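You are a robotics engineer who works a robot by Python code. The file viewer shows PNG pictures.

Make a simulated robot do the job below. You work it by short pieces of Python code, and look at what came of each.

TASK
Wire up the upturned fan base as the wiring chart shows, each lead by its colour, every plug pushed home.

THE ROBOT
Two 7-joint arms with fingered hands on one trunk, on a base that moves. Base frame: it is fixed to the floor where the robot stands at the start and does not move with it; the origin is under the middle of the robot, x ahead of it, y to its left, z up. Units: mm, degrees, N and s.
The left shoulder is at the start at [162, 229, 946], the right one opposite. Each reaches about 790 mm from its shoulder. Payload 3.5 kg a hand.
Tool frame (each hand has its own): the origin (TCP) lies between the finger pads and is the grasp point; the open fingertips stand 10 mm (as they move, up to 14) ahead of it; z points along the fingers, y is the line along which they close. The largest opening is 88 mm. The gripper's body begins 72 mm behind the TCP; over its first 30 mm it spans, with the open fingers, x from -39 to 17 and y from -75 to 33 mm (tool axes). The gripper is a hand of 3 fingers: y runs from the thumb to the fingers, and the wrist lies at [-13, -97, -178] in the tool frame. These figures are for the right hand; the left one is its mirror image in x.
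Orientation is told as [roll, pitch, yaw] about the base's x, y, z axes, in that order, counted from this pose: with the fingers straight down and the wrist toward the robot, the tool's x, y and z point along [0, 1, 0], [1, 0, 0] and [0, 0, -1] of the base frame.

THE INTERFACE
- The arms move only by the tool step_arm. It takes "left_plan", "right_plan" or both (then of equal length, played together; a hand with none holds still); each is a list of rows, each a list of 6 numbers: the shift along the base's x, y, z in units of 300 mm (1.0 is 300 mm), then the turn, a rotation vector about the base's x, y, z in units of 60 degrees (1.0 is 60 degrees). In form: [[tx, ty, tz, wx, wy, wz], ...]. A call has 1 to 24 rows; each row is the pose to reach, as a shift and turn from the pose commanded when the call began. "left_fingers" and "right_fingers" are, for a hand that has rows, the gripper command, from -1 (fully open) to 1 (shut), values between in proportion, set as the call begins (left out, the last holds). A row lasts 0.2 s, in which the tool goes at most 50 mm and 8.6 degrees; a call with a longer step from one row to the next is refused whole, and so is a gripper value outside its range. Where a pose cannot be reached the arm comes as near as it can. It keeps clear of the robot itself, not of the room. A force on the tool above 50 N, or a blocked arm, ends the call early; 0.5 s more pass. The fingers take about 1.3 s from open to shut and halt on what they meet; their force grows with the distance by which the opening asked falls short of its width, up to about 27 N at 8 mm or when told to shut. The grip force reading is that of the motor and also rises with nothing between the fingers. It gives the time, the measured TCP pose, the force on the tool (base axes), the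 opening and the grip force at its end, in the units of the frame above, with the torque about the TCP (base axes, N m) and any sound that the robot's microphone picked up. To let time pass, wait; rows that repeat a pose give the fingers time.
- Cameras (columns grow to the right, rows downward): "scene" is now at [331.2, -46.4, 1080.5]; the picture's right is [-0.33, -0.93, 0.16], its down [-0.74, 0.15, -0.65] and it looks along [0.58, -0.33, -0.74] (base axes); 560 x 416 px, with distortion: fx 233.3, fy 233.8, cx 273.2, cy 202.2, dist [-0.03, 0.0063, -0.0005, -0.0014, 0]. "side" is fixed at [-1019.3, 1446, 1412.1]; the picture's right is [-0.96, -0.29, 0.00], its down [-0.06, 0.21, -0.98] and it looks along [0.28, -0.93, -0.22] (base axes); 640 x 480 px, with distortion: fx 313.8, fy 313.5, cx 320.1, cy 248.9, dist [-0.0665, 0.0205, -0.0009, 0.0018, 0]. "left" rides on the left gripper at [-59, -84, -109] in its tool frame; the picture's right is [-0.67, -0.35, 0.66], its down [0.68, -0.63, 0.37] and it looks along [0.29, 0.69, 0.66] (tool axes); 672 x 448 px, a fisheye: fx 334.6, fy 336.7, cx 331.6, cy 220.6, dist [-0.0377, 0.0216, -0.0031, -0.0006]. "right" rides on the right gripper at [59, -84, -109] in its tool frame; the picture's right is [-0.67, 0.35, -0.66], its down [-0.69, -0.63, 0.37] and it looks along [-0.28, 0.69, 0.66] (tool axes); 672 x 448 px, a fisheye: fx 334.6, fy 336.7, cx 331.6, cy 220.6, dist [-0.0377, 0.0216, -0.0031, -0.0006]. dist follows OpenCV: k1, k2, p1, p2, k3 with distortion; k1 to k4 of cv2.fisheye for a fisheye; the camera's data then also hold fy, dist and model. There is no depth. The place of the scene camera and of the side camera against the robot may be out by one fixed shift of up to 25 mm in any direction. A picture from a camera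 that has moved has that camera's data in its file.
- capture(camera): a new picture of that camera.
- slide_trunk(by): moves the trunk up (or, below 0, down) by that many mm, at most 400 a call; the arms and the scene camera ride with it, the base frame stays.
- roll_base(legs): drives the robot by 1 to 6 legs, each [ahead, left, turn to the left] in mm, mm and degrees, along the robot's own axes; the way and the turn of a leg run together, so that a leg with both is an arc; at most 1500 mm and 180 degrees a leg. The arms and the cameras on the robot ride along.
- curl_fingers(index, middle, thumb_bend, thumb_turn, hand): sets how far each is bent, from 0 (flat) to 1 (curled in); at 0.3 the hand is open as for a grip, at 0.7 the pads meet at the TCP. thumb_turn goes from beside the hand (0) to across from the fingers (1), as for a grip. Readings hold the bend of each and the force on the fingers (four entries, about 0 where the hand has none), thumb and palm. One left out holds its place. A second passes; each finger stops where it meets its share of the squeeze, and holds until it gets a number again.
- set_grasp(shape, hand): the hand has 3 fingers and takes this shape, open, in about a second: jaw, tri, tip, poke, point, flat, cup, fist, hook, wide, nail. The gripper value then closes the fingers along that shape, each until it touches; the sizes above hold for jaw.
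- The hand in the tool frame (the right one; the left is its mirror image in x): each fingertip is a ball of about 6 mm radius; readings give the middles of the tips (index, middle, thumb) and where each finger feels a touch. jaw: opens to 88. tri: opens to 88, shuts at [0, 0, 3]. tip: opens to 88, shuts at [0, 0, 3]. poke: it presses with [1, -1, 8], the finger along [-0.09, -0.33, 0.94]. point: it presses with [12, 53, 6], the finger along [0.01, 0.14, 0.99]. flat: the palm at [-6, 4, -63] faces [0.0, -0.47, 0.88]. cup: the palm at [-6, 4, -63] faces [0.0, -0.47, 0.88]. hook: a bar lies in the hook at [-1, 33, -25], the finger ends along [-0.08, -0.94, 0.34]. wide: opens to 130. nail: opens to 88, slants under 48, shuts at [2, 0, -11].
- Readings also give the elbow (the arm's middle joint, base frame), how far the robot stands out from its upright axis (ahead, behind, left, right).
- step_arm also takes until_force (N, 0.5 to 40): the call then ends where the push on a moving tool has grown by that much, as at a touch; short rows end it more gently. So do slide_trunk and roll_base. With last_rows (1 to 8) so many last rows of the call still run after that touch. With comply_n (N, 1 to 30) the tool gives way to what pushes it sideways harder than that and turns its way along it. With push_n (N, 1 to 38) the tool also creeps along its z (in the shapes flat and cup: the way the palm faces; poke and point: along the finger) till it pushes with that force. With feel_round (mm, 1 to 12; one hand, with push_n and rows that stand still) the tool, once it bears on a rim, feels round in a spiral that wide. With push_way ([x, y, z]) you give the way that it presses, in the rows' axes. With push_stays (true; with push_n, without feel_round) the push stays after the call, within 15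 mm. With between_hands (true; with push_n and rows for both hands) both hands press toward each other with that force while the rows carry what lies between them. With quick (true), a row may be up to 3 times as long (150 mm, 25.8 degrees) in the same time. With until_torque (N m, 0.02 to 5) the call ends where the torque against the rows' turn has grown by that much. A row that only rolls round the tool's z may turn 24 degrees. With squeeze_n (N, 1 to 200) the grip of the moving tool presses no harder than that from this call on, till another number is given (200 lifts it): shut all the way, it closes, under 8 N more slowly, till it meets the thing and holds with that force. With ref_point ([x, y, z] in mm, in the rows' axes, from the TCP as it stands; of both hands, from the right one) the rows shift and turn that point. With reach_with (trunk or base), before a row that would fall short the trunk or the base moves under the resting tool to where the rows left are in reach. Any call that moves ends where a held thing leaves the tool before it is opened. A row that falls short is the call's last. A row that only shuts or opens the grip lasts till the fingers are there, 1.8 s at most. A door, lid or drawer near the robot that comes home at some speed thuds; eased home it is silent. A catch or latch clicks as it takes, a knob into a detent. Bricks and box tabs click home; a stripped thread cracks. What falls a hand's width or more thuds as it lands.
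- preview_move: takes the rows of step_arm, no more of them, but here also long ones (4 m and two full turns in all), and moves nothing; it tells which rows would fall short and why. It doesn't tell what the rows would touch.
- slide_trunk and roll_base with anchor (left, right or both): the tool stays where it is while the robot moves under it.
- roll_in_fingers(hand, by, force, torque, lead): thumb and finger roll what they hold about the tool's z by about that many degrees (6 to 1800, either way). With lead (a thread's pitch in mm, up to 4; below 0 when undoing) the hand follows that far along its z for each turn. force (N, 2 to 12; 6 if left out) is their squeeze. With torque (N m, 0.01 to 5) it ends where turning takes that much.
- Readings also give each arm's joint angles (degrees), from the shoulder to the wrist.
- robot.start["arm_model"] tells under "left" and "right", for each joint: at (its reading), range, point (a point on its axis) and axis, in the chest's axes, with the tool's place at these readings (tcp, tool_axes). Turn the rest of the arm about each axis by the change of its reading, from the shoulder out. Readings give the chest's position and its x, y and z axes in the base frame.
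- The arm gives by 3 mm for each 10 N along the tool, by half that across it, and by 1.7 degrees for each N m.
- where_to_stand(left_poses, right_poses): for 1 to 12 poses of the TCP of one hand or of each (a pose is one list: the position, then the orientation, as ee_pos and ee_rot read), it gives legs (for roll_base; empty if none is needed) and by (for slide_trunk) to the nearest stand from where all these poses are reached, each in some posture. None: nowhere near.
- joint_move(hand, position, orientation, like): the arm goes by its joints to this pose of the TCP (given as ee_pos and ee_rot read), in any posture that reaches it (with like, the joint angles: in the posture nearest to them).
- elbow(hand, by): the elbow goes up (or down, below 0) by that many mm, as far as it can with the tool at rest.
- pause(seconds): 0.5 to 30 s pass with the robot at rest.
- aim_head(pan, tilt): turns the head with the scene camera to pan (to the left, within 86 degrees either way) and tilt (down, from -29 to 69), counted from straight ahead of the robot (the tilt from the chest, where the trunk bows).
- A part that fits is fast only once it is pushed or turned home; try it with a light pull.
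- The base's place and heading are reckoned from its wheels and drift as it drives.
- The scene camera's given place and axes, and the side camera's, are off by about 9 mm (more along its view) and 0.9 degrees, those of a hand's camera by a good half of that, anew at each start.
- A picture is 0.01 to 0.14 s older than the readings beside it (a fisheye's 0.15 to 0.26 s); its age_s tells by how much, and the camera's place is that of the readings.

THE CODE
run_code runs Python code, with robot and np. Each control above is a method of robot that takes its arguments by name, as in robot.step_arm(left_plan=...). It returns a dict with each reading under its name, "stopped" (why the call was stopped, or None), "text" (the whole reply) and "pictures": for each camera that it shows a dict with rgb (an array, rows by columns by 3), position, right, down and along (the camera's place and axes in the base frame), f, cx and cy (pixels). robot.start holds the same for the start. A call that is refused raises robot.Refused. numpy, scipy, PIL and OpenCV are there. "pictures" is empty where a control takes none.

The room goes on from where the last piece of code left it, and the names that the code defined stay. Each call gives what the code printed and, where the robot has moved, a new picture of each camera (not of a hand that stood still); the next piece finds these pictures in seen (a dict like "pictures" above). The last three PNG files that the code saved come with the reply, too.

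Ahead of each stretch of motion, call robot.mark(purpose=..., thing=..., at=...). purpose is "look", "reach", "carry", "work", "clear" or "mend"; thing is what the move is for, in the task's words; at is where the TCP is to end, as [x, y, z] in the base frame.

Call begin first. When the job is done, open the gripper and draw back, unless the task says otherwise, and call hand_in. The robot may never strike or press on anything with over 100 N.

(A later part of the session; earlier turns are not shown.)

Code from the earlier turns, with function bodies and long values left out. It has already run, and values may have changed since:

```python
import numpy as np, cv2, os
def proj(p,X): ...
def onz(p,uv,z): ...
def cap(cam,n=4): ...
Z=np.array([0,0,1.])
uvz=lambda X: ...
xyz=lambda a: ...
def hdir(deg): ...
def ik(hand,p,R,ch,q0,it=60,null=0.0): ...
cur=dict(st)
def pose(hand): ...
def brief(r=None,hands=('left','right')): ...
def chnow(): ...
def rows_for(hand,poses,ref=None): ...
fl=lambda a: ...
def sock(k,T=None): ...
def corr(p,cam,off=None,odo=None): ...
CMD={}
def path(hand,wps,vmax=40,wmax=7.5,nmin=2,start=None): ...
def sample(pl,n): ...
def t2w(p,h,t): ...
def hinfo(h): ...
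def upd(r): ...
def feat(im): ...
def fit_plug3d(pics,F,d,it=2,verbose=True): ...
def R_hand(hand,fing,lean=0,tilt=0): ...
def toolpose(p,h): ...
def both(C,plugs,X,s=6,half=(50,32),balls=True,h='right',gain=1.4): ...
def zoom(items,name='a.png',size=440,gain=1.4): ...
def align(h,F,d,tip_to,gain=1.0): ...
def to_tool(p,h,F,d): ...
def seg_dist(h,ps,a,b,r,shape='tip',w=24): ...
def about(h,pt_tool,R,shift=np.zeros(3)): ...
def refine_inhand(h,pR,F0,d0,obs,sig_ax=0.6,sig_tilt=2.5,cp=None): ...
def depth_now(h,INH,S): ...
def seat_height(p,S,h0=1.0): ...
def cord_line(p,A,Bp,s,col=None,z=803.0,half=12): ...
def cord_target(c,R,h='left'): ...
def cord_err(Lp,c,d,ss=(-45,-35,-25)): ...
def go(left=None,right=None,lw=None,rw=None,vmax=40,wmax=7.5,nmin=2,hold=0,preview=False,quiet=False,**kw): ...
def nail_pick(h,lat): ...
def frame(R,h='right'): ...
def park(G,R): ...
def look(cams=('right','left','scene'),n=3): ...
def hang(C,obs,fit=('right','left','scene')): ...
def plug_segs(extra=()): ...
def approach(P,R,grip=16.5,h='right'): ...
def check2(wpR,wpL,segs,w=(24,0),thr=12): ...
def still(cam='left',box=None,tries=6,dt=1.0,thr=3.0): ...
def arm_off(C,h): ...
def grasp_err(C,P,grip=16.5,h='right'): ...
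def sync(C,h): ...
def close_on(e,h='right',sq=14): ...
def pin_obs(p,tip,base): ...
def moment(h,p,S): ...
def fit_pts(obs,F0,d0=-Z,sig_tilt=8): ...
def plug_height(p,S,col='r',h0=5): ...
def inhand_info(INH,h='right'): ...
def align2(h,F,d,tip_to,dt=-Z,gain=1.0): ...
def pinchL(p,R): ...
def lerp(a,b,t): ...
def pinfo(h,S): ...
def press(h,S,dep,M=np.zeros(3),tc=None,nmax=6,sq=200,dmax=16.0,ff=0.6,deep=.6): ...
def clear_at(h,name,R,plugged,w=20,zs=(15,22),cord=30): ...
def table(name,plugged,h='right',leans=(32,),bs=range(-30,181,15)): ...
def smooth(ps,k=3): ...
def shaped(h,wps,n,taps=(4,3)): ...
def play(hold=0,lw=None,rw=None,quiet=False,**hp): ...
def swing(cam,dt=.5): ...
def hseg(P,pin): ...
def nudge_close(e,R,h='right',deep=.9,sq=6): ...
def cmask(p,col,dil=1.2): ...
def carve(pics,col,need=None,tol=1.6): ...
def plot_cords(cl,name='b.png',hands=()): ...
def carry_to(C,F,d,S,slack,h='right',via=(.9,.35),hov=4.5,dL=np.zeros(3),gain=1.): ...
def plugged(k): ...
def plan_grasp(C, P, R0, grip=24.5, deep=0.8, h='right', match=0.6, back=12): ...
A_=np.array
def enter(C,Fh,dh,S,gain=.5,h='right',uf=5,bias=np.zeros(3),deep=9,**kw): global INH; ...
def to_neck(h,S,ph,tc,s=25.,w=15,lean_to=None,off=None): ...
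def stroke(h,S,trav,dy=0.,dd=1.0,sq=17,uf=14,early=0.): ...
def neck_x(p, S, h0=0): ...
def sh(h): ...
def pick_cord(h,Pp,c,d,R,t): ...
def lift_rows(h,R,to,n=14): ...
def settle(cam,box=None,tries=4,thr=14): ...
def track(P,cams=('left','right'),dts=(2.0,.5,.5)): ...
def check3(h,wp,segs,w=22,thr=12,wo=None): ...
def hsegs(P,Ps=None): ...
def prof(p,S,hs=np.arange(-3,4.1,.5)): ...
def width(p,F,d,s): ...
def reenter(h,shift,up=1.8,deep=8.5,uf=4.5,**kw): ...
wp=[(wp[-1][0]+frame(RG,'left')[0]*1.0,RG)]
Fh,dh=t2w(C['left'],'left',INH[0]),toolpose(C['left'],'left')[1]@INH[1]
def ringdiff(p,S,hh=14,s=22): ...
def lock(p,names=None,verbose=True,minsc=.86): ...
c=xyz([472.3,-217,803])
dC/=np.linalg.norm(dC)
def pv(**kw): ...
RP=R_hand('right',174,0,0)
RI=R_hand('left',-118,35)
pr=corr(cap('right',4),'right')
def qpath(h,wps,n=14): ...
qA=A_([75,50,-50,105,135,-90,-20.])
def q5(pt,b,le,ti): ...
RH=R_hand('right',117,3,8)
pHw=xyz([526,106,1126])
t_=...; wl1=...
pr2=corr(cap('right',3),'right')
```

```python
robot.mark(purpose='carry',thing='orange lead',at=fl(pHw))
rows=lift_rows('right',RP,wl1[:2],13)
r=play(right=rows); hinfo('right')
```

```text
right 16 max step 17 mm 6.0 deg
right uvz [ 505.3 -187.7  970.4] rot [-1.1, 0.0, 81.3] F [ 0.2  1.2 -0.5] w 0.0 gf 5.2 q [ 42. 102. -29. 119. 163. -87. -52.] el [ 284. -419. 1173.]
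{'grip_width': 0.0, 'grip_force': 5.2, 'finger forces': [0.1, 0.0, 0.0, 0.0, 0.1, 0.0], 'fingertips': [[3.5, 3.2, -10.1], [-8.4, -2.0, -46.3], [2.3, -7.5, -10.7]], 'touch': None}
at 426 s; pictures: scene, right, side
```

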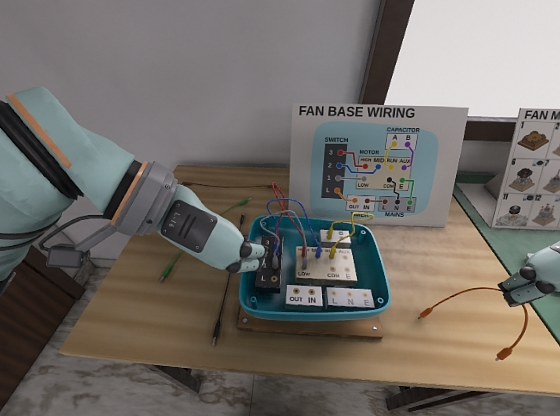

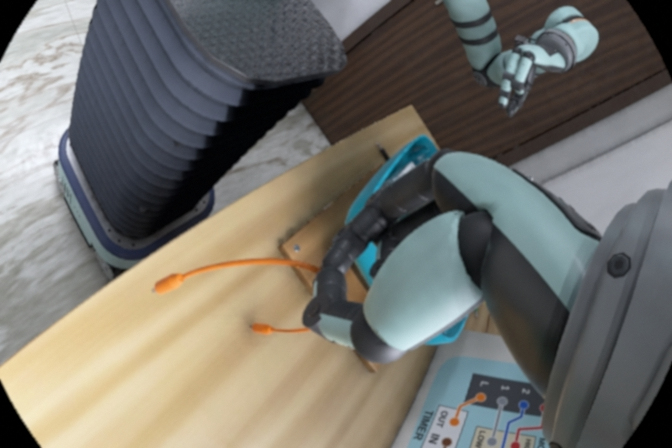

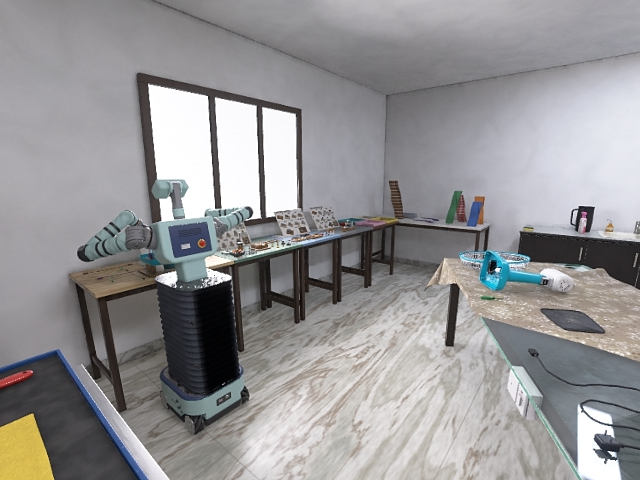

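```python
for b3,le in ((86,5),(82,6),(78,8),(72,8)):
    wps=[(xyz([525,-160,1045]),R_hand('right',b3+2,le,0)),(xyz([528,-105,1112]),R_hand('right',b3,le,2)),(xyz([524,15,1126]),R_hand('right',100,4,6)),(pHw,RH)]
    rows=shaped('right',wps,19)
    rr=robot.preview_move(right_plan=rows_for('right',rows,CMD['right'])); t_=rr['text'][:160]; print(b3,t_)
    if 'every row' in t_: break
assert 'every row' in t_
r=play(right=rows)
upd(robot.pause(seconds=4.))
C=look()
Fl=pHw-Z*172+hdir(30)*28; Fs=pHw-Z*110+hdir(210)*31
zoom([(C['left'],Fl+Z*15,60,[(Fl,-Z)]),(C['right'],Fl+Z*15,50,[(Fl,-Z)]),(C['scene'],Fl+Z*15,40,[(Fl,-Z),(Fs,-Z)])])
```

```text
86 every row is in reach
right fingertips at the last pose, as now bent (base frame): [[523.0, -107.0, 1137.0], [534.0, -117.0, 1174.0], [525.0, -117.0, 1137.0]]
right 24 max step 22 mm 3.7 deg
right uvz [ 526.8  106.3 1126.1] rot [-2.8, -7.8, 94.6] F [-0.4  0.  -0.2] w 0.0 gf 4.9 q [ 95.  48. -42. 104. 154. -96.  -5.] el [ 511. -242. 1149.]
lock right 6 rms 0.03 [-0.14 -0.63  0.44  0.1  -0.03 -0.02]
lock left 6 rms 0.04 [ 0.19  0.74  0.15 -0.09  0.02  0.  ]
lock scene 9 rms 0.10 [ 0.83  0.76 -0.01 -0.05  0.07 -0.01]
box (348, 222) scale 3.67 at x 0
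box (158, 307) scale 4.4 at x 440
box (245, 220) scale 5.5 at x 880
at 436 s; pictures: scene, right, side, a.png
```

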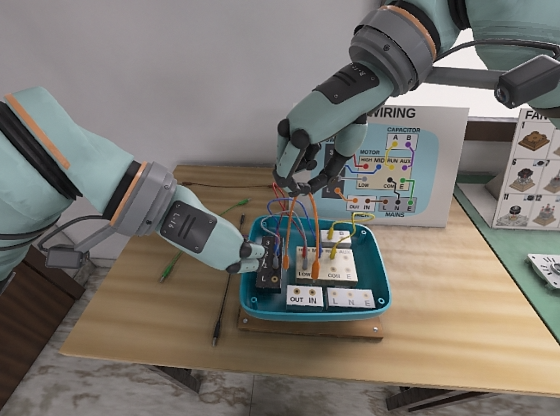

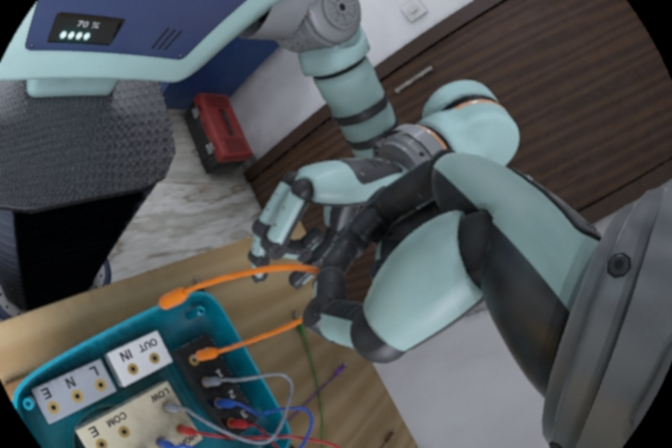

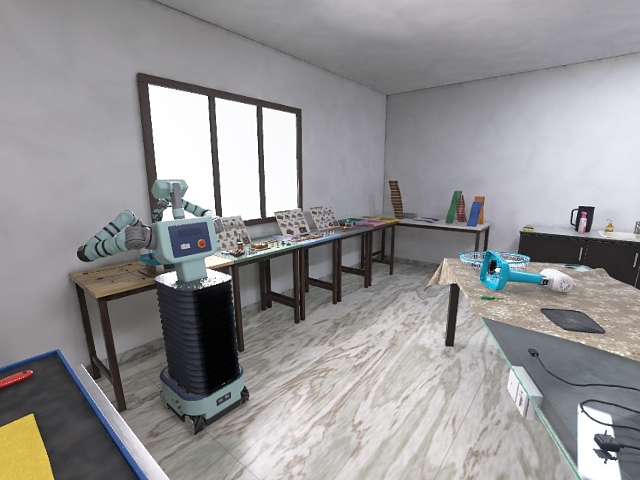

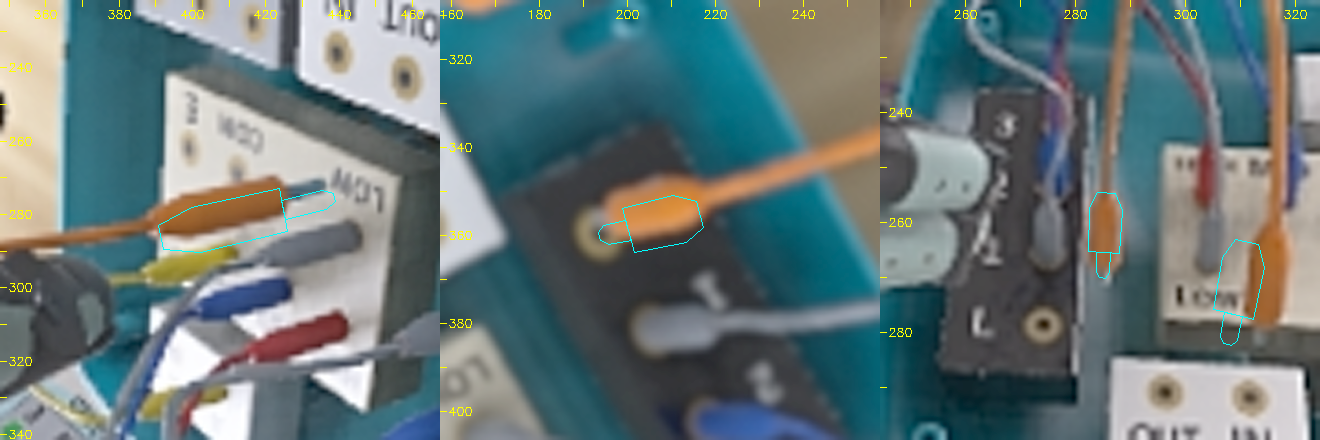

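```python
P=hang(C,{'left':(407,277),'right':(206,353),'scene':(285.5,261)})
Ps=hang(C,{'right':(174,298),'scene':(315,270)},fit=('right','scene'))
Pl=track(P,dts=(.6,.35)); P=Pl[-1]
C=look()
G,RG,wp=plan_grasp(C,P,RI,grip=17,deep=.3,h='left')
check3('left',wp,hsegs(P,Ps),w=22)
zoom([(C['left'],P[0]+Z*12,40,[P]),(C['right'],P[0]+Z*12,25,[P]),(C['scene'],P[0]+Z*12,22,[P])])
```

```text
F [547.3 119.  956.2] d [ 0.017 -0.045 -0.999] tilt 2.8
F [ 498.9   84.2 1017.9] d [-0.038 -0.045 -0.998] tilt 3.4
F [547.6 118.1 955.9] d [ 0.027 -0.083 -0.996] tilt 5.0
Traceback (most recent call last):
  File "code256", line 3, in <module>
    Pl=track(P,dts=(.6,.35)); P=Pl[-1]
  File "code199", line 5, in track
    upd(robot.pause(seconds=dt)); Cc={c:lock(corr(cap(c,2),c),verbose=False) for c in cams}
        ~~~~~~~~~~~^^^^^^^^^^^^
Refused: 0.35 is not a number from 0.5 to 30
at 437 s; pictures: scene, side
```

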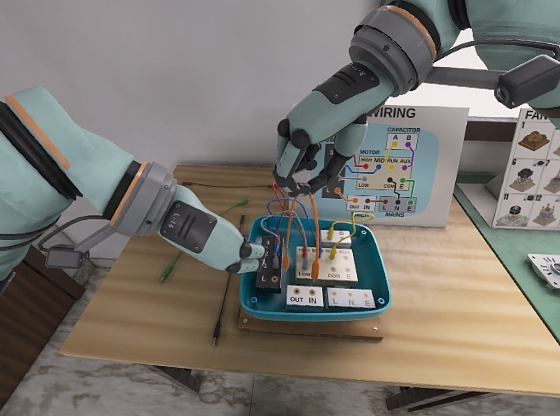

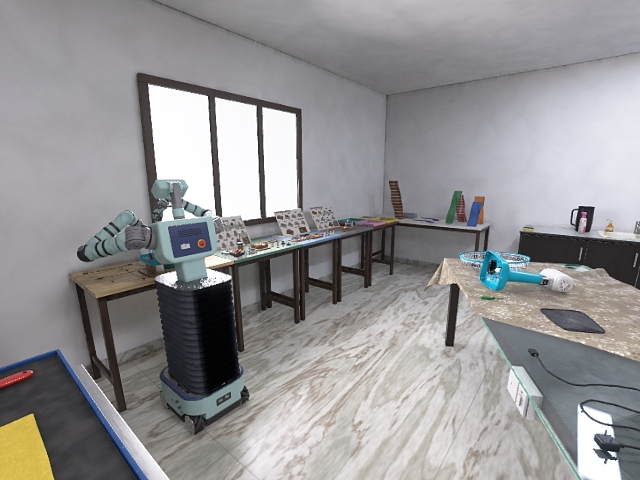

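```python
C=look(); P=fit_plug3d([C[k] for k in ('left','right','scene')],*P)
G,RG,wp=plan_grasp(C,P,R_hand('left',-118,34),grip=17,deep=.3,h='left')
check3('left',wp,hsegs(P,Ps),w=22)
zoom([(C['left'],P[0]+Z*12,40,[P]),(C['right'],P[0]+Z*12,25,[P]),(C['scene'],P[0]+Z*12,22,[P])])
```

```text
lock right 6 rms 0.04 [-0.16 -0.61  0.46  0.1  -0.03 -0.02]
lock left 6 rms 0.04 [ 0.2   0.75  0.15 -0.09  0.02  0.01]
lock scene 9 rms 0.09 [ 0.81  0.72 -0.01 -0.04  0.07 -0.01]
F [547.2 119.1 956.2] d [ 0.016 -0.049 -0.999] tilt 3.0
in-hand lean 31.9 ytilt 0.8
hands 36.5 ('md0', 'wrist')
  hang 4.5 ('th2', 15) end 4.5
  short 9.5 ('ix0', 12) end 11.0
box (369, 238) scale 5.5 at x 0
box (180, 329) scale 8.8 at x 440
box (263, 240) scale 10.0 at x 880
at 437 s; pictures: a.png
```

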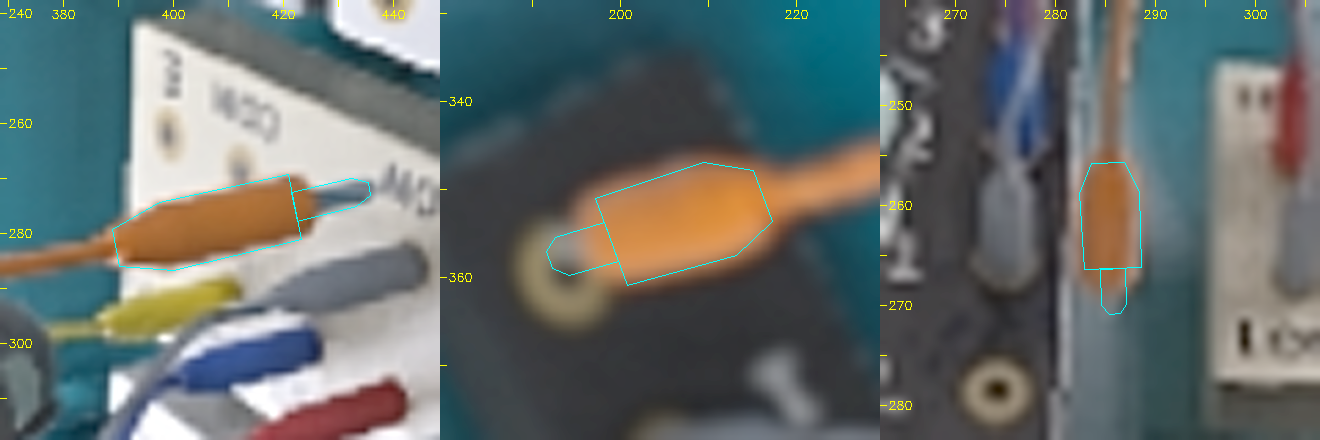

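```python
G,RG,wp=plan_grasp(C,P,R_hand('left',-118,35.5),grip=17,deep=.3,h='left')
robot.mark(purpose='reach',thing='first plug of the orange lead',at=fl(wp[-1][0]))
r=go(left=wp,vmax=22,hold=3)
C=look()
e=grasp_err(C,P,17,'left')
both(C,[P],P[0]+Z*12,h='left')
```

```text
in-hand lean 33.4 ytilt 0.8
left uvz [547.  121.8 976.4] rot [35.2, -0.8, -140.8] F [-0.1  0.6  0.9] w 24.3 gf 0.0 q [ 57.  38. -29. 131. 103. -92. -19.] el [457. 479. 963.]
lock right 6 rms 0.04 [-0.16 -0.72  0.54  0.1  -0.02 -0.02]
lock left 6 rms 0.04 [-0.34 -0.08 -0.15 -0.04 -0.01 -0.02]
lock scene 8 rms 0.09 [ 0.94  0.77  0.16 -0.04  0.07 -0.01]
err lean 0.0 fingers 0.6 up -1.3 tips [ 0.4 -0.2  2.8]
at 439 s; pictures: scene, left, side, a.png
```

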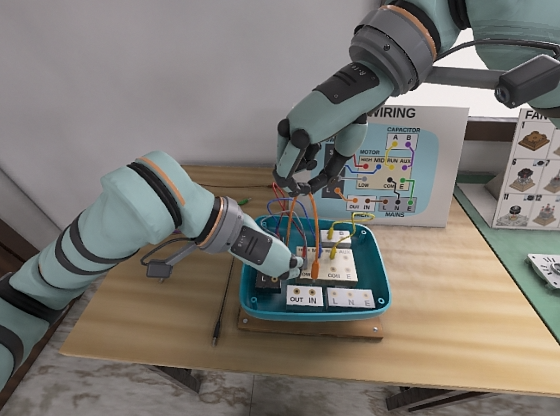

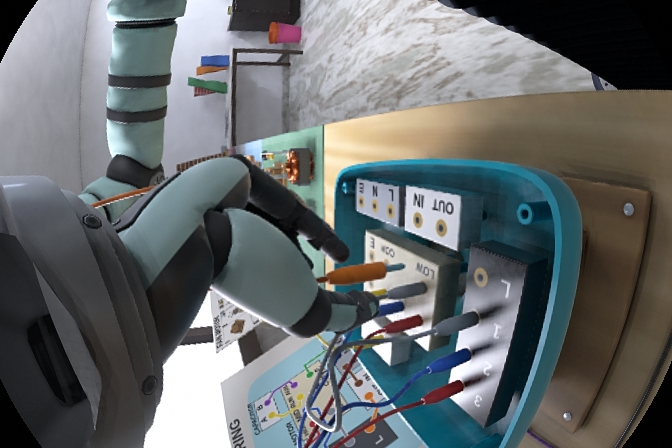

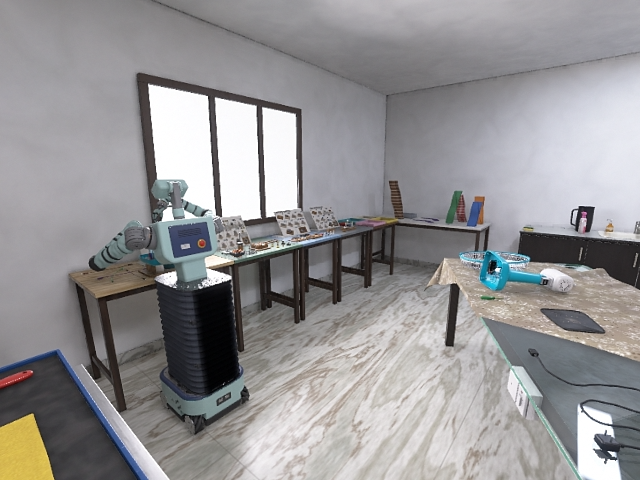

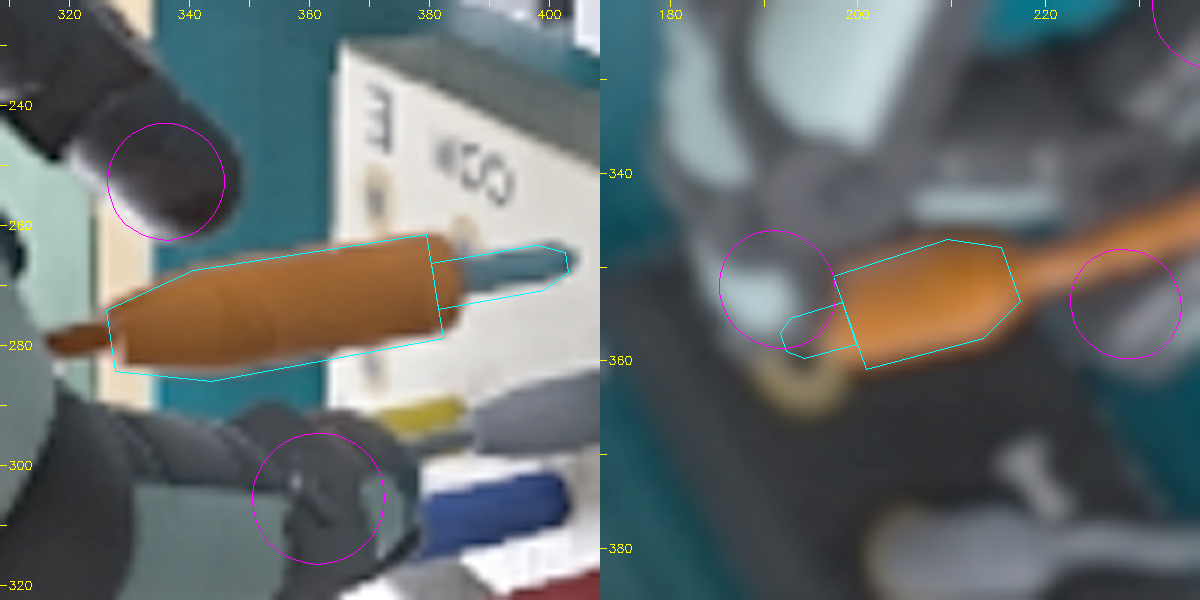

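```python
P2=fit_pts([(C['left'],-13.6,(404.3,265.3),.6),(C['left'],2,(377,270.3),.4,True),(C['left'],22,(342,275.3),.4,True),(C['left'],30,(327.5,277.8),.8)]+[(C['right'],s,proj(C['right'],P[0]-P[1]*s)+A_([0,.1]),.5,True) for s in (3,22)]+[(C['right'],30,proj(C['right'],P[0]-P[1]*30),1.)],*P,sig_tilt=3)
e=grasp_err(C,P2,17.5,'left'); hl,y=frame(RG,'left'); assert abs(e@hl)<1.2
if abs(e@hl-.2)>.5: nudge_close(e,RG,'left',deep=.2)
else: r=upd(robot.step_arm(left_plan=[[0]*6]*2,left_fingers=1,squeeze_n=6)); hinfo('left')
C=look()
both(C,[P2],P2[0]+Z*8,h='left')
```

```text
chi2 5.6 F [546.9 118.9 955.4] d [ 0.015 -0.02  -1.   ]
err lean 0.0 fingers 1.3 up -1.5 tips [ 0.4 -0.2  2.8]
{'grip_width': 6.2, 'grip_force': 5.9, 'finger forces': [5.5, 0.0, 0.0, 0.0, 5.6, 0.1], 'fingertips': [[-0.9, 6.0, 2.8], [7.5, -2.6, -44.9], [-0.1, -10.5, 2.8]], 'touch': [[-1.5, 1.7, 2.8], None, [-2.1, -6.0, 1.7]]}
lock right 7 rms 0.04 [-0.15 -0.63  0.46  0.1  -0.02 -0.02]
lock left 7 rms 0.04 [-0.5   0.17 -0.29 -0.04 -0.02 -0.02]
lock scene 8 rms 0.09 [ 0.97  0.81  0.14 -0.04  0.07 -0.01]
at 441 s; pictures: scene, left, side, a.png
```

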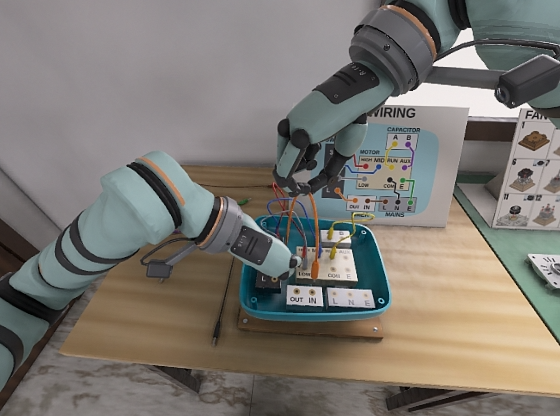

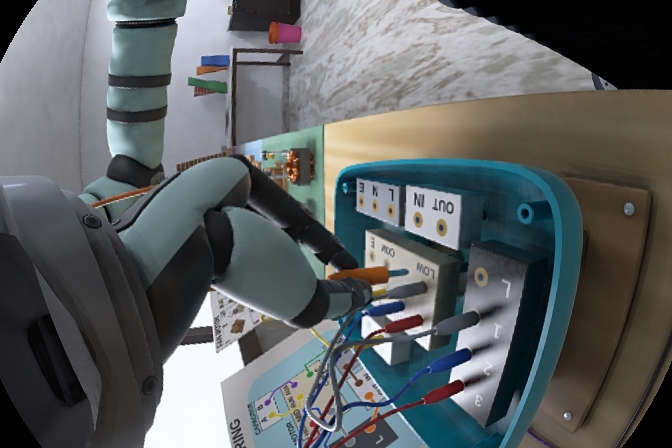

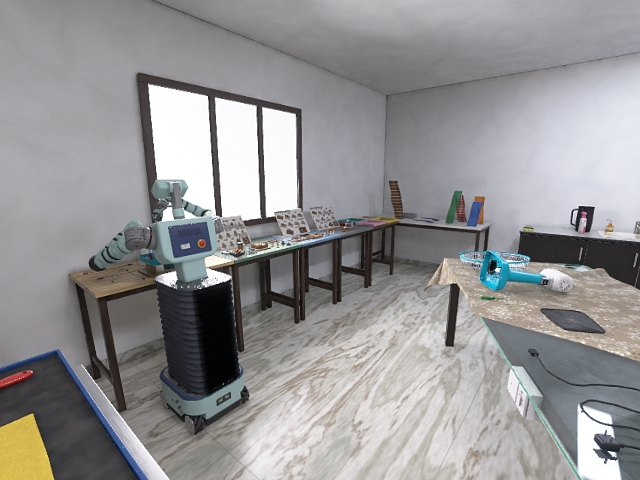

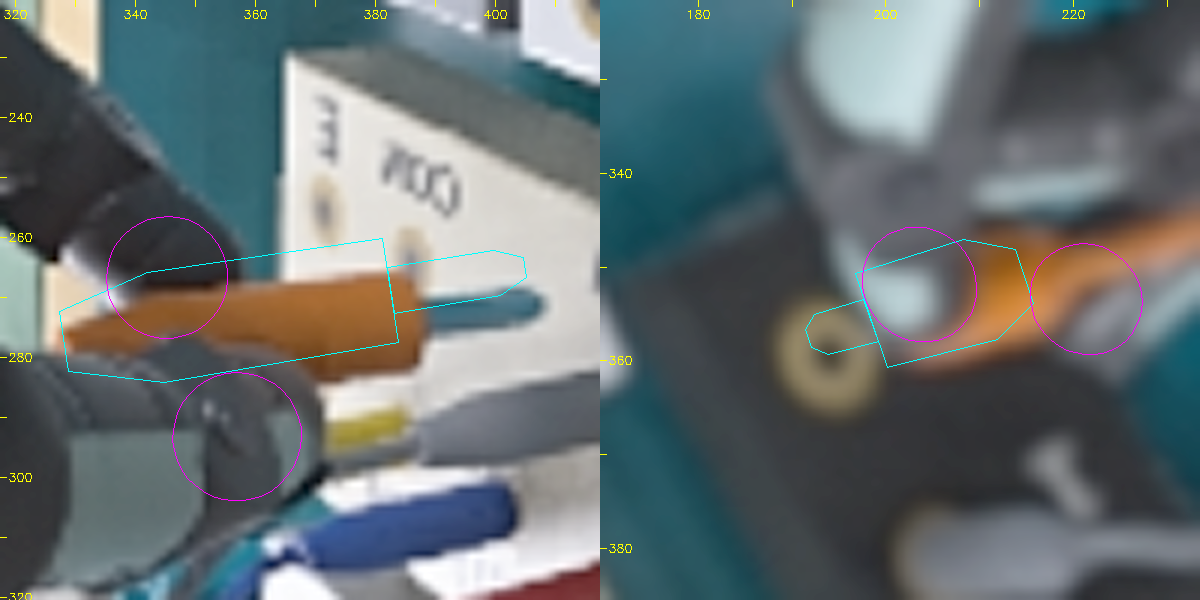

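```python
S_=sock('SWL')
obs=pin_obs(C['left'],(407.8,271.2),(390,273))+[(C['left'],2,A_([380,274.9]),.35,True),(C['right'],14,A_([209.5,353.7]),.6,True)]
F,d=refine_inhand('left',C['left'],*P2,obs,sig_tilt=4,sig_ax=1.0,cp=A_([-1.3,-2.2,2.5]))
INH=to_tool(C['left'],'left',F,d); print(INH)
wpI,wpH=carry_to(C,F,d,S_,slack=30,h='left',gain=.6,dL=xyz([6,-10,0]),hov=4.)
dS=wpH[-1][0]-CMD['right'][0]; print('short at',uvz(Ps[0]+dS))
for z in (0,-18): print(seg_dist('left',(wpI[-1][0]+Z*z,wpI[-1][1]),Ps[0]+dS-Z*14,Ps[0]+dS+Z*80,4.5,'tip',9))
zoom([(C['left'],F+Z*4,50,[(F,d)]),(C['right'],F+Z*10,30,[(F,d)])],size=600)
```

```text
chi2 3.3 tip [549.14 121.93 941.29] sd [0.58 1.17 0.8 ] d [ 0.045 -0.018 -0.999] tilt 2.8 grip at 19.4
(array([-11.39634191,  -2.30208905,  19.12560466]), array([-0.53899314, -0.01818165,  0.8421139 ]))
move [  6.2  15.9 -35.6] strand now 154 seated 144
 hands (np.float64(28.2), 'md0', 'wrist') []
 hands (np.float64(36.7), 'md0', 'wrist') [('SW1', 12.8, 'th2')]
short at [511.0706688   90.0673983  952.27272201]
(np.float64(18.0), 'ix0')
(np.float64(18.0), 'ix0')
box (329, 225) scale 6.0 at x 0
box (177, 324) scale 10.0 at x 600
at 441 s; pictures: a.png
```

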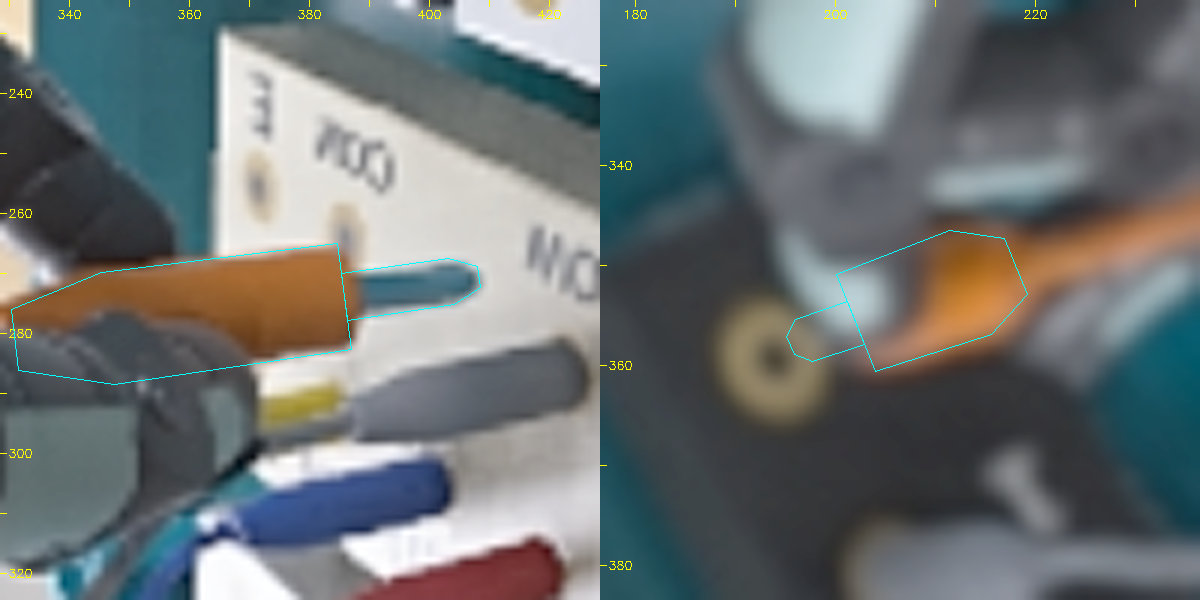

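```python
obs+=[(C['right'],-13.6,A_([198.5,357]),1.2)]
F,d=refine_inhand('left',C['left'],*P2,obs,sig_tilt=4,sig_ax=1.5,cp=A_([-1.3,-2.2,2.5]))
INH=to_tool(C['left'],'left',F,d); print(INH)
wpI,wpH=carry_to(C,F,d,S_,slack=30,h='left',gain=.6,dL=xyz([8,-10,0]),hov=4.)
robot.mark(purpose='carry',thing='first plug of the orange lead to switch L',at=fl(wpI[-1][0]))
r=go(left=wpI,right=wpH,vmax=15,hold=3); hinfo('left')
def hover_look(h,hh=(38,20)):
    global C,Fh,dh
    o='left' if h=='right' else 'right'
    C=look(n=5); Fh,dh=t2w(C[h],h,INH[0]),toolpose(C[h],h)[1]@INH[1]
    print('tip',uvz(Fh+14*dh-S_).round(1),'hole px',{k:proj(C[k],S_).round(1) for k in C})
    zoom([(C[h],Fh-Z*2,hh[0],[(Fh,dh)]),(C[o],Fh-Z*8,hh[1],[(Fh,dh)]),(C['scene'],Fh-Z*8,14,[(Fh,dh)])],size=520,gain=1.5)
hover_look('left')
```

```text
chi2 6.1 tip [548.56 123.31 942.23] sd [0.41 0.77 0.57] d [ 0.028  0.024 -0.999] tilt 2.1 grip at 18.5
(array([-11.40067639,  -2.81208773,  17.95036759]), array([-0.56698587, -0.04786364,  0.82233575]))
move [  6.4  15.4 -36.6] strand now 153 seated 143
 hands (np.float64(31.8), 'md0', 'wrist') [('SW1', 14.7, 'th2')]
 hands (np.float64(40.4), 'md0', 'wrist') [('SW1', 12.4, 'th2')]
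left uvz [552.2 137.5 938.8] rot [35.0, -2.3, -141.0] F [-0.3 -0.9 -0.1] w 6.2 gf 5.9 q [ 49.  39. -28. 130. 101. -89. -28.] el [427. 495. 935.]
right uvz [ 541.4  110.4 1061.6] rot [-3.0, -7.9, 94.7] F [ 0.2 -0.3 -0.5] w 0.0 gf 5.1 q [ 86.  45. -44. 106. 146. -93. -10.] el [ 514. -240. 1103.]
{'grip_width': 6.2, 'grip_force': 5.9, 'finger forces': [5.5, 0.0, 0.1, 0.1, 5.5, 0.0], 'fingertips': [[-0.9, 6.0, 2.8], [7.1, -1.4, -48.8], [-0.1, -10.5, 2.8]], 'touch': [[-1.4, 3.7, 2.7], None, [-1.0, -6.2, 1.7]]}
lock right 6 rms 0.04 [-0.16 -0.62  0.55  0.02  0.02  0.03]
lock left 5 rms 0.10 [-0.26  0.33 -0.55  0.06 -0.04  0.02]
lock scene 7 rms 0.09 [ 1.08  0.88  0.42 -0.04  0.07  0.01]
tip [-0.4 -0.6  3.1] hole px {'right': array([212.2, 339.2]), 'left': array([413.9, 271. ]), 'scene': array([274. , 278.6])}
box (350, 235) scale 6.84 at x 0
box (196, 317) scale 13.0 at x 520
box (260, 262) scale 18.57 at x 1040
at 443 s; pictures: scene, right, left, side, a.png
```

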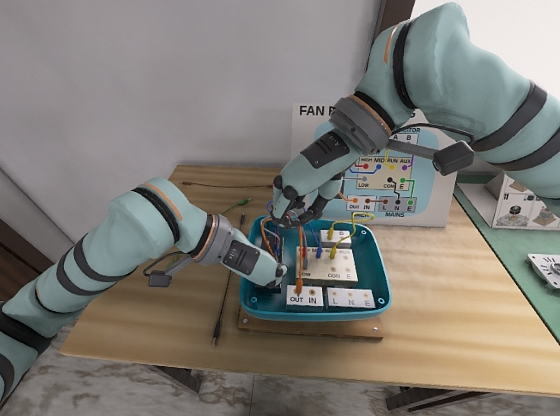

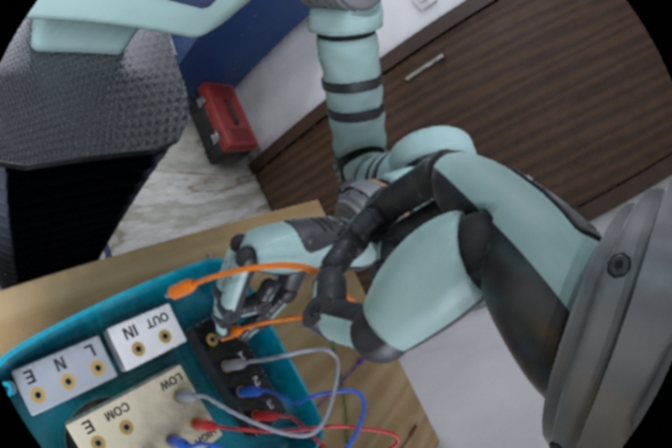

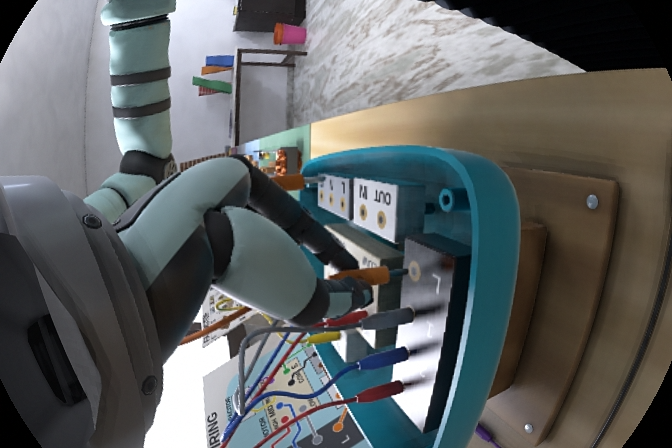

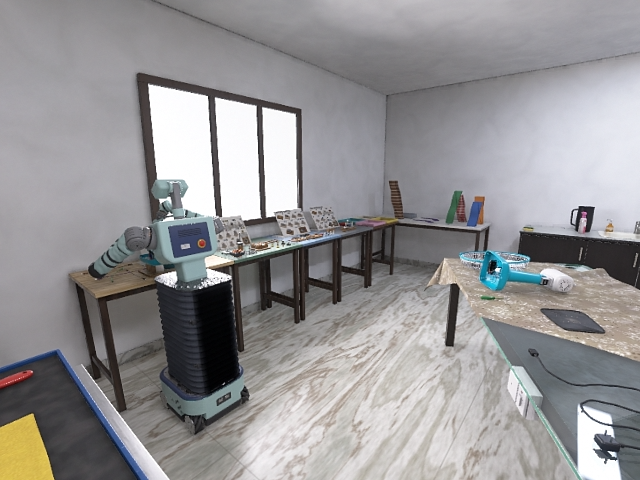

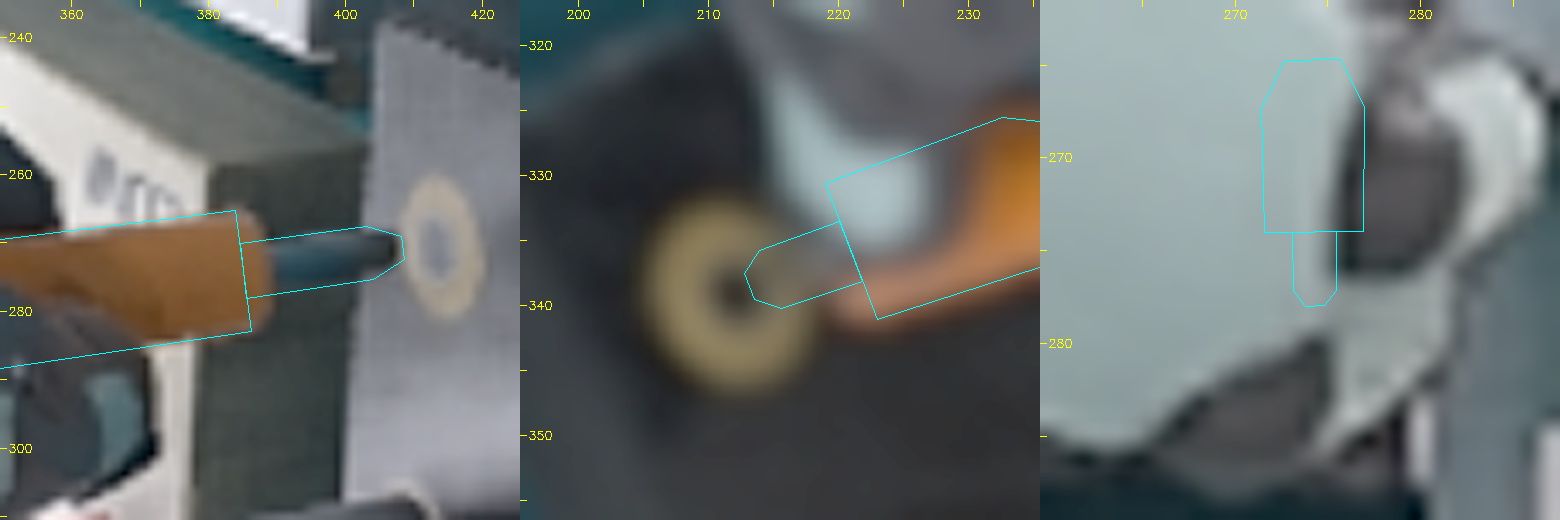

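```python
ringdiff(C['right'],S_,hh=12,s=20)
def ray_list(h,uv,z=3.2):
    o='left' if h=='right' else 'right'; pl=C[h]; X0=onz(pl,uv,S_[2]+z); v=(X0-pl['position']); v/=np.linalg.norm(v)
    for t in (-3,-2,-1,0,1,2): X=X0+v*t; print(t,uvz(X-S_).round(1),proj(C[o],X).round(1),proj(C['scene'],X).round(1))
ray_list('left',(407.7,271.0))
```

```text
-3 [-1.1  1.2  4.8] [215.2 336.6] [273.2 277.8]
-2 [-0.8  0.4  4.3] [214.4 337.5] [273.7 277.8]
-1 [-0.4 -0.4  3.7] [213.6 338.3] [274.2 277.8]
0 [-0.1 -1.2  3.2] [212.9 339.1] [274.6 277.8]
1 [ 0.3 -1.9  2.7] [212.1 339.9] [275.1 277.8]
2 [ 0.6 -2.7  2.1] [211.3 340.8] [275.6 277.8]
at 443 s; pictures: a.png
```

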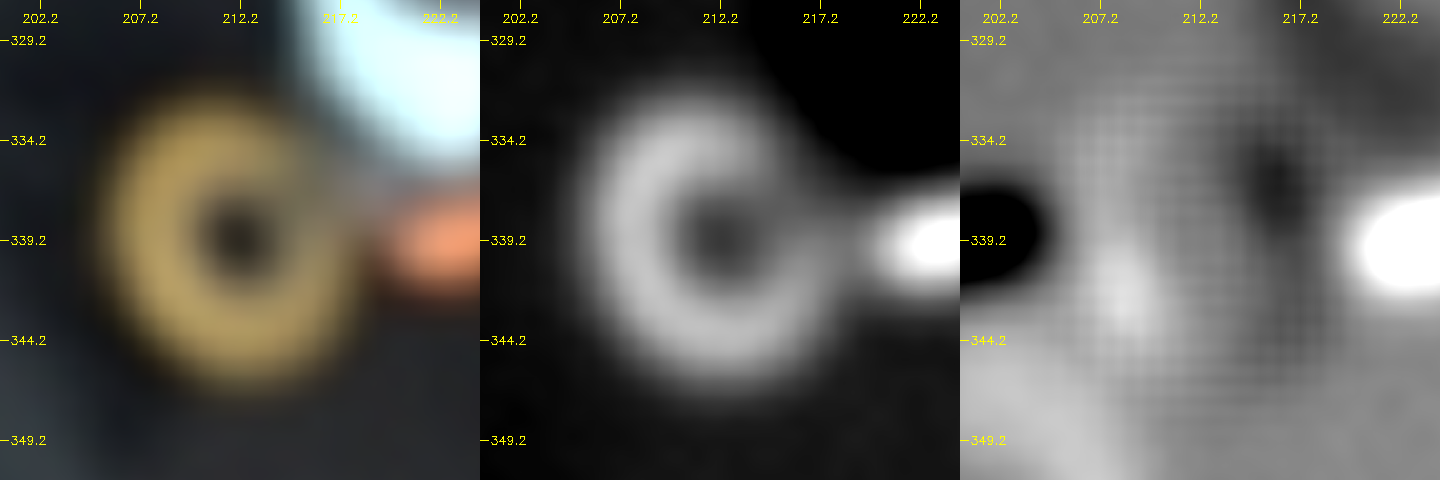

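```python
obs=pin_obs(C['left'],(407.7,271.0),(390,273.2))+[(C['left'],2,A_([380,275.0]),.35,True),(C['right'],-11,A_([216,336.8]),.4,True),(C['right'],-13.6,A_([214.2,337.6]),1.)]
F,d=refine_inhand('left',C['left'],Fh,dh,obs,sig_tilt=3,sig_ax=1.0,cp=A_([-1.0,-2.0,2.4]))
print(uvz(F+14*d-S_)); assert np.linalg.norm((F+14*d-S_)[:2])<2
robot.mark(purpose='work',thing='orange lead plug into switch L',at=fl(S_+Z*25))
def enter(C,Fh,dh,S,gain=.5,h='right',uf=5,bias=np.zeros(3),deep=9,**kw):
    global INH
    INH=to_tool(C[h],h,Fh,dh); sync(C,h); pt,Rt=align(h,Fh,dh,S+bias,gain); z0=min((Fh+14*dh-S)[2],2.8)
    zs=[z0+.5,z0,0.3,-2,-4.5,-7,-deep,-deep,-deep]
    rows=rows_for(h,[(pt+Z*z,Rt) for z in zs],CMD[h])
    r=upd(robot.step_arm(**{h+'_plan':rows},until_force=uf,**kw)); CMD.pop(h,None); cur.pop(h+'_mean force',None); brief(r,[h]); hinfo(h)
    return pinfo(h,S)
p,dep,M,ph,tc=enter(C,F,d,S_,h='left',gain=.4,uf=4.5,deep=8.5)
zoom([(p,S_+Z*12,45,[(S_+Z*(14-dep),-Z)])],size=600)
```

```text
chi2 1.4 tip [553.57 138.46 905.33] sd [0.24 0.48 0.38] d [ 0.004  0.017 -1.   ] tilt 1.0 grip at 18.2
[-0.79207555  0.22182803  3.71328725]
left uvz [551.8 136.7 927. ] rot [35.2, -2.7, -141.0] F [0.3 0.3 2.2] w 6.1 gf 5.8 q [ 46.  38. -28. 129.  99. -89. -30.] el [413. 490. 920.]
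{'grip_width': 6.1, 'grip_force': 5.8, 'finger forces': [5.8, 0.1, 0.0, 0.0, 5.8, 0.1], 'fingertips': [[-0.9, 6.0, 2.8], [7.1, -1.4, -48.8], [-0.1, -10.5, 2.8]], 'touch': [[-1.8, 2.8, 3.1], None, [-0.1, -6.0, 2.3]]}
   depth 7.5 ph 7.7 TC deep 1.7 y 3.6 | tips deep 1.3 y 1.3 z 24.7 dz -0.3 | F deep 0.1 y -0.4 | M deep -7 y -42
box (331, 231) scale 6.67 at x 0
at 445 s; pictures: scene, left, side, a.png
```

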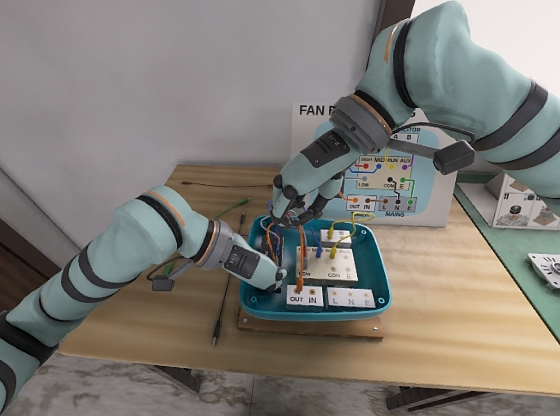

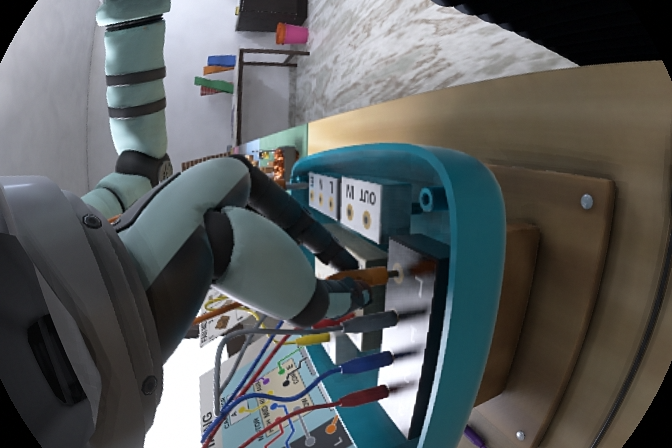

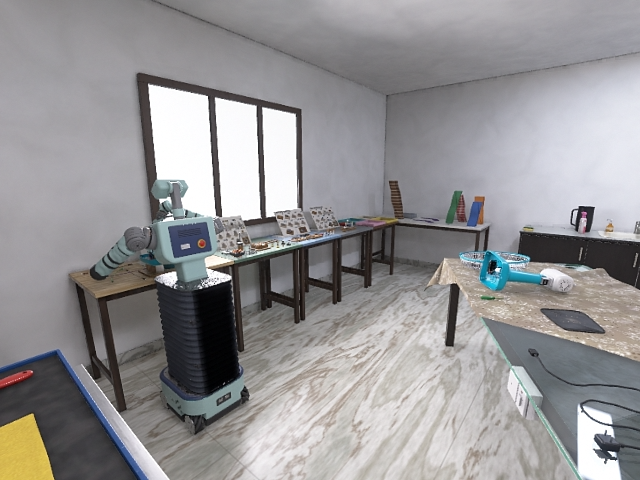

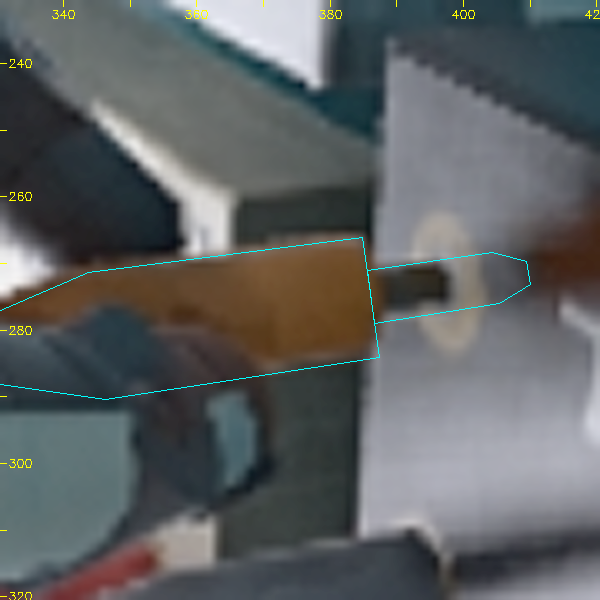

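```python
hl,y=frame(pose('left')[1],'left')
C=to_neck('left',S_,7.0,tc,off=hl*1.0-y*.6)
both(C,[(S_+Z*7,-Z)],S_+Z*24,h='left',half=(55,32))
```

```text
left uvz [553.1 140.6 935.2] rot [35.2, -2.7, -141.0] F [-0.5 -0.3  0.1] w 15.9 gf 0.0 q [ 47.  39. -27. 130. 101. -89. -29.] el [422. 498. 928.]
lock left 5 rms 0.06 [-1.36 -0.28 -0.91 -0.02 -0.17 -0.03]
lock right 6 rms 0.05 [-0.11 -0.61  0.6   0.03  0.02  0.02]
err lean -0.5 fingers 1.4 up -0.5 tips [-0.2 -1.1  2.1]
at 448 s; pictures: scene, left, side, a.png
```

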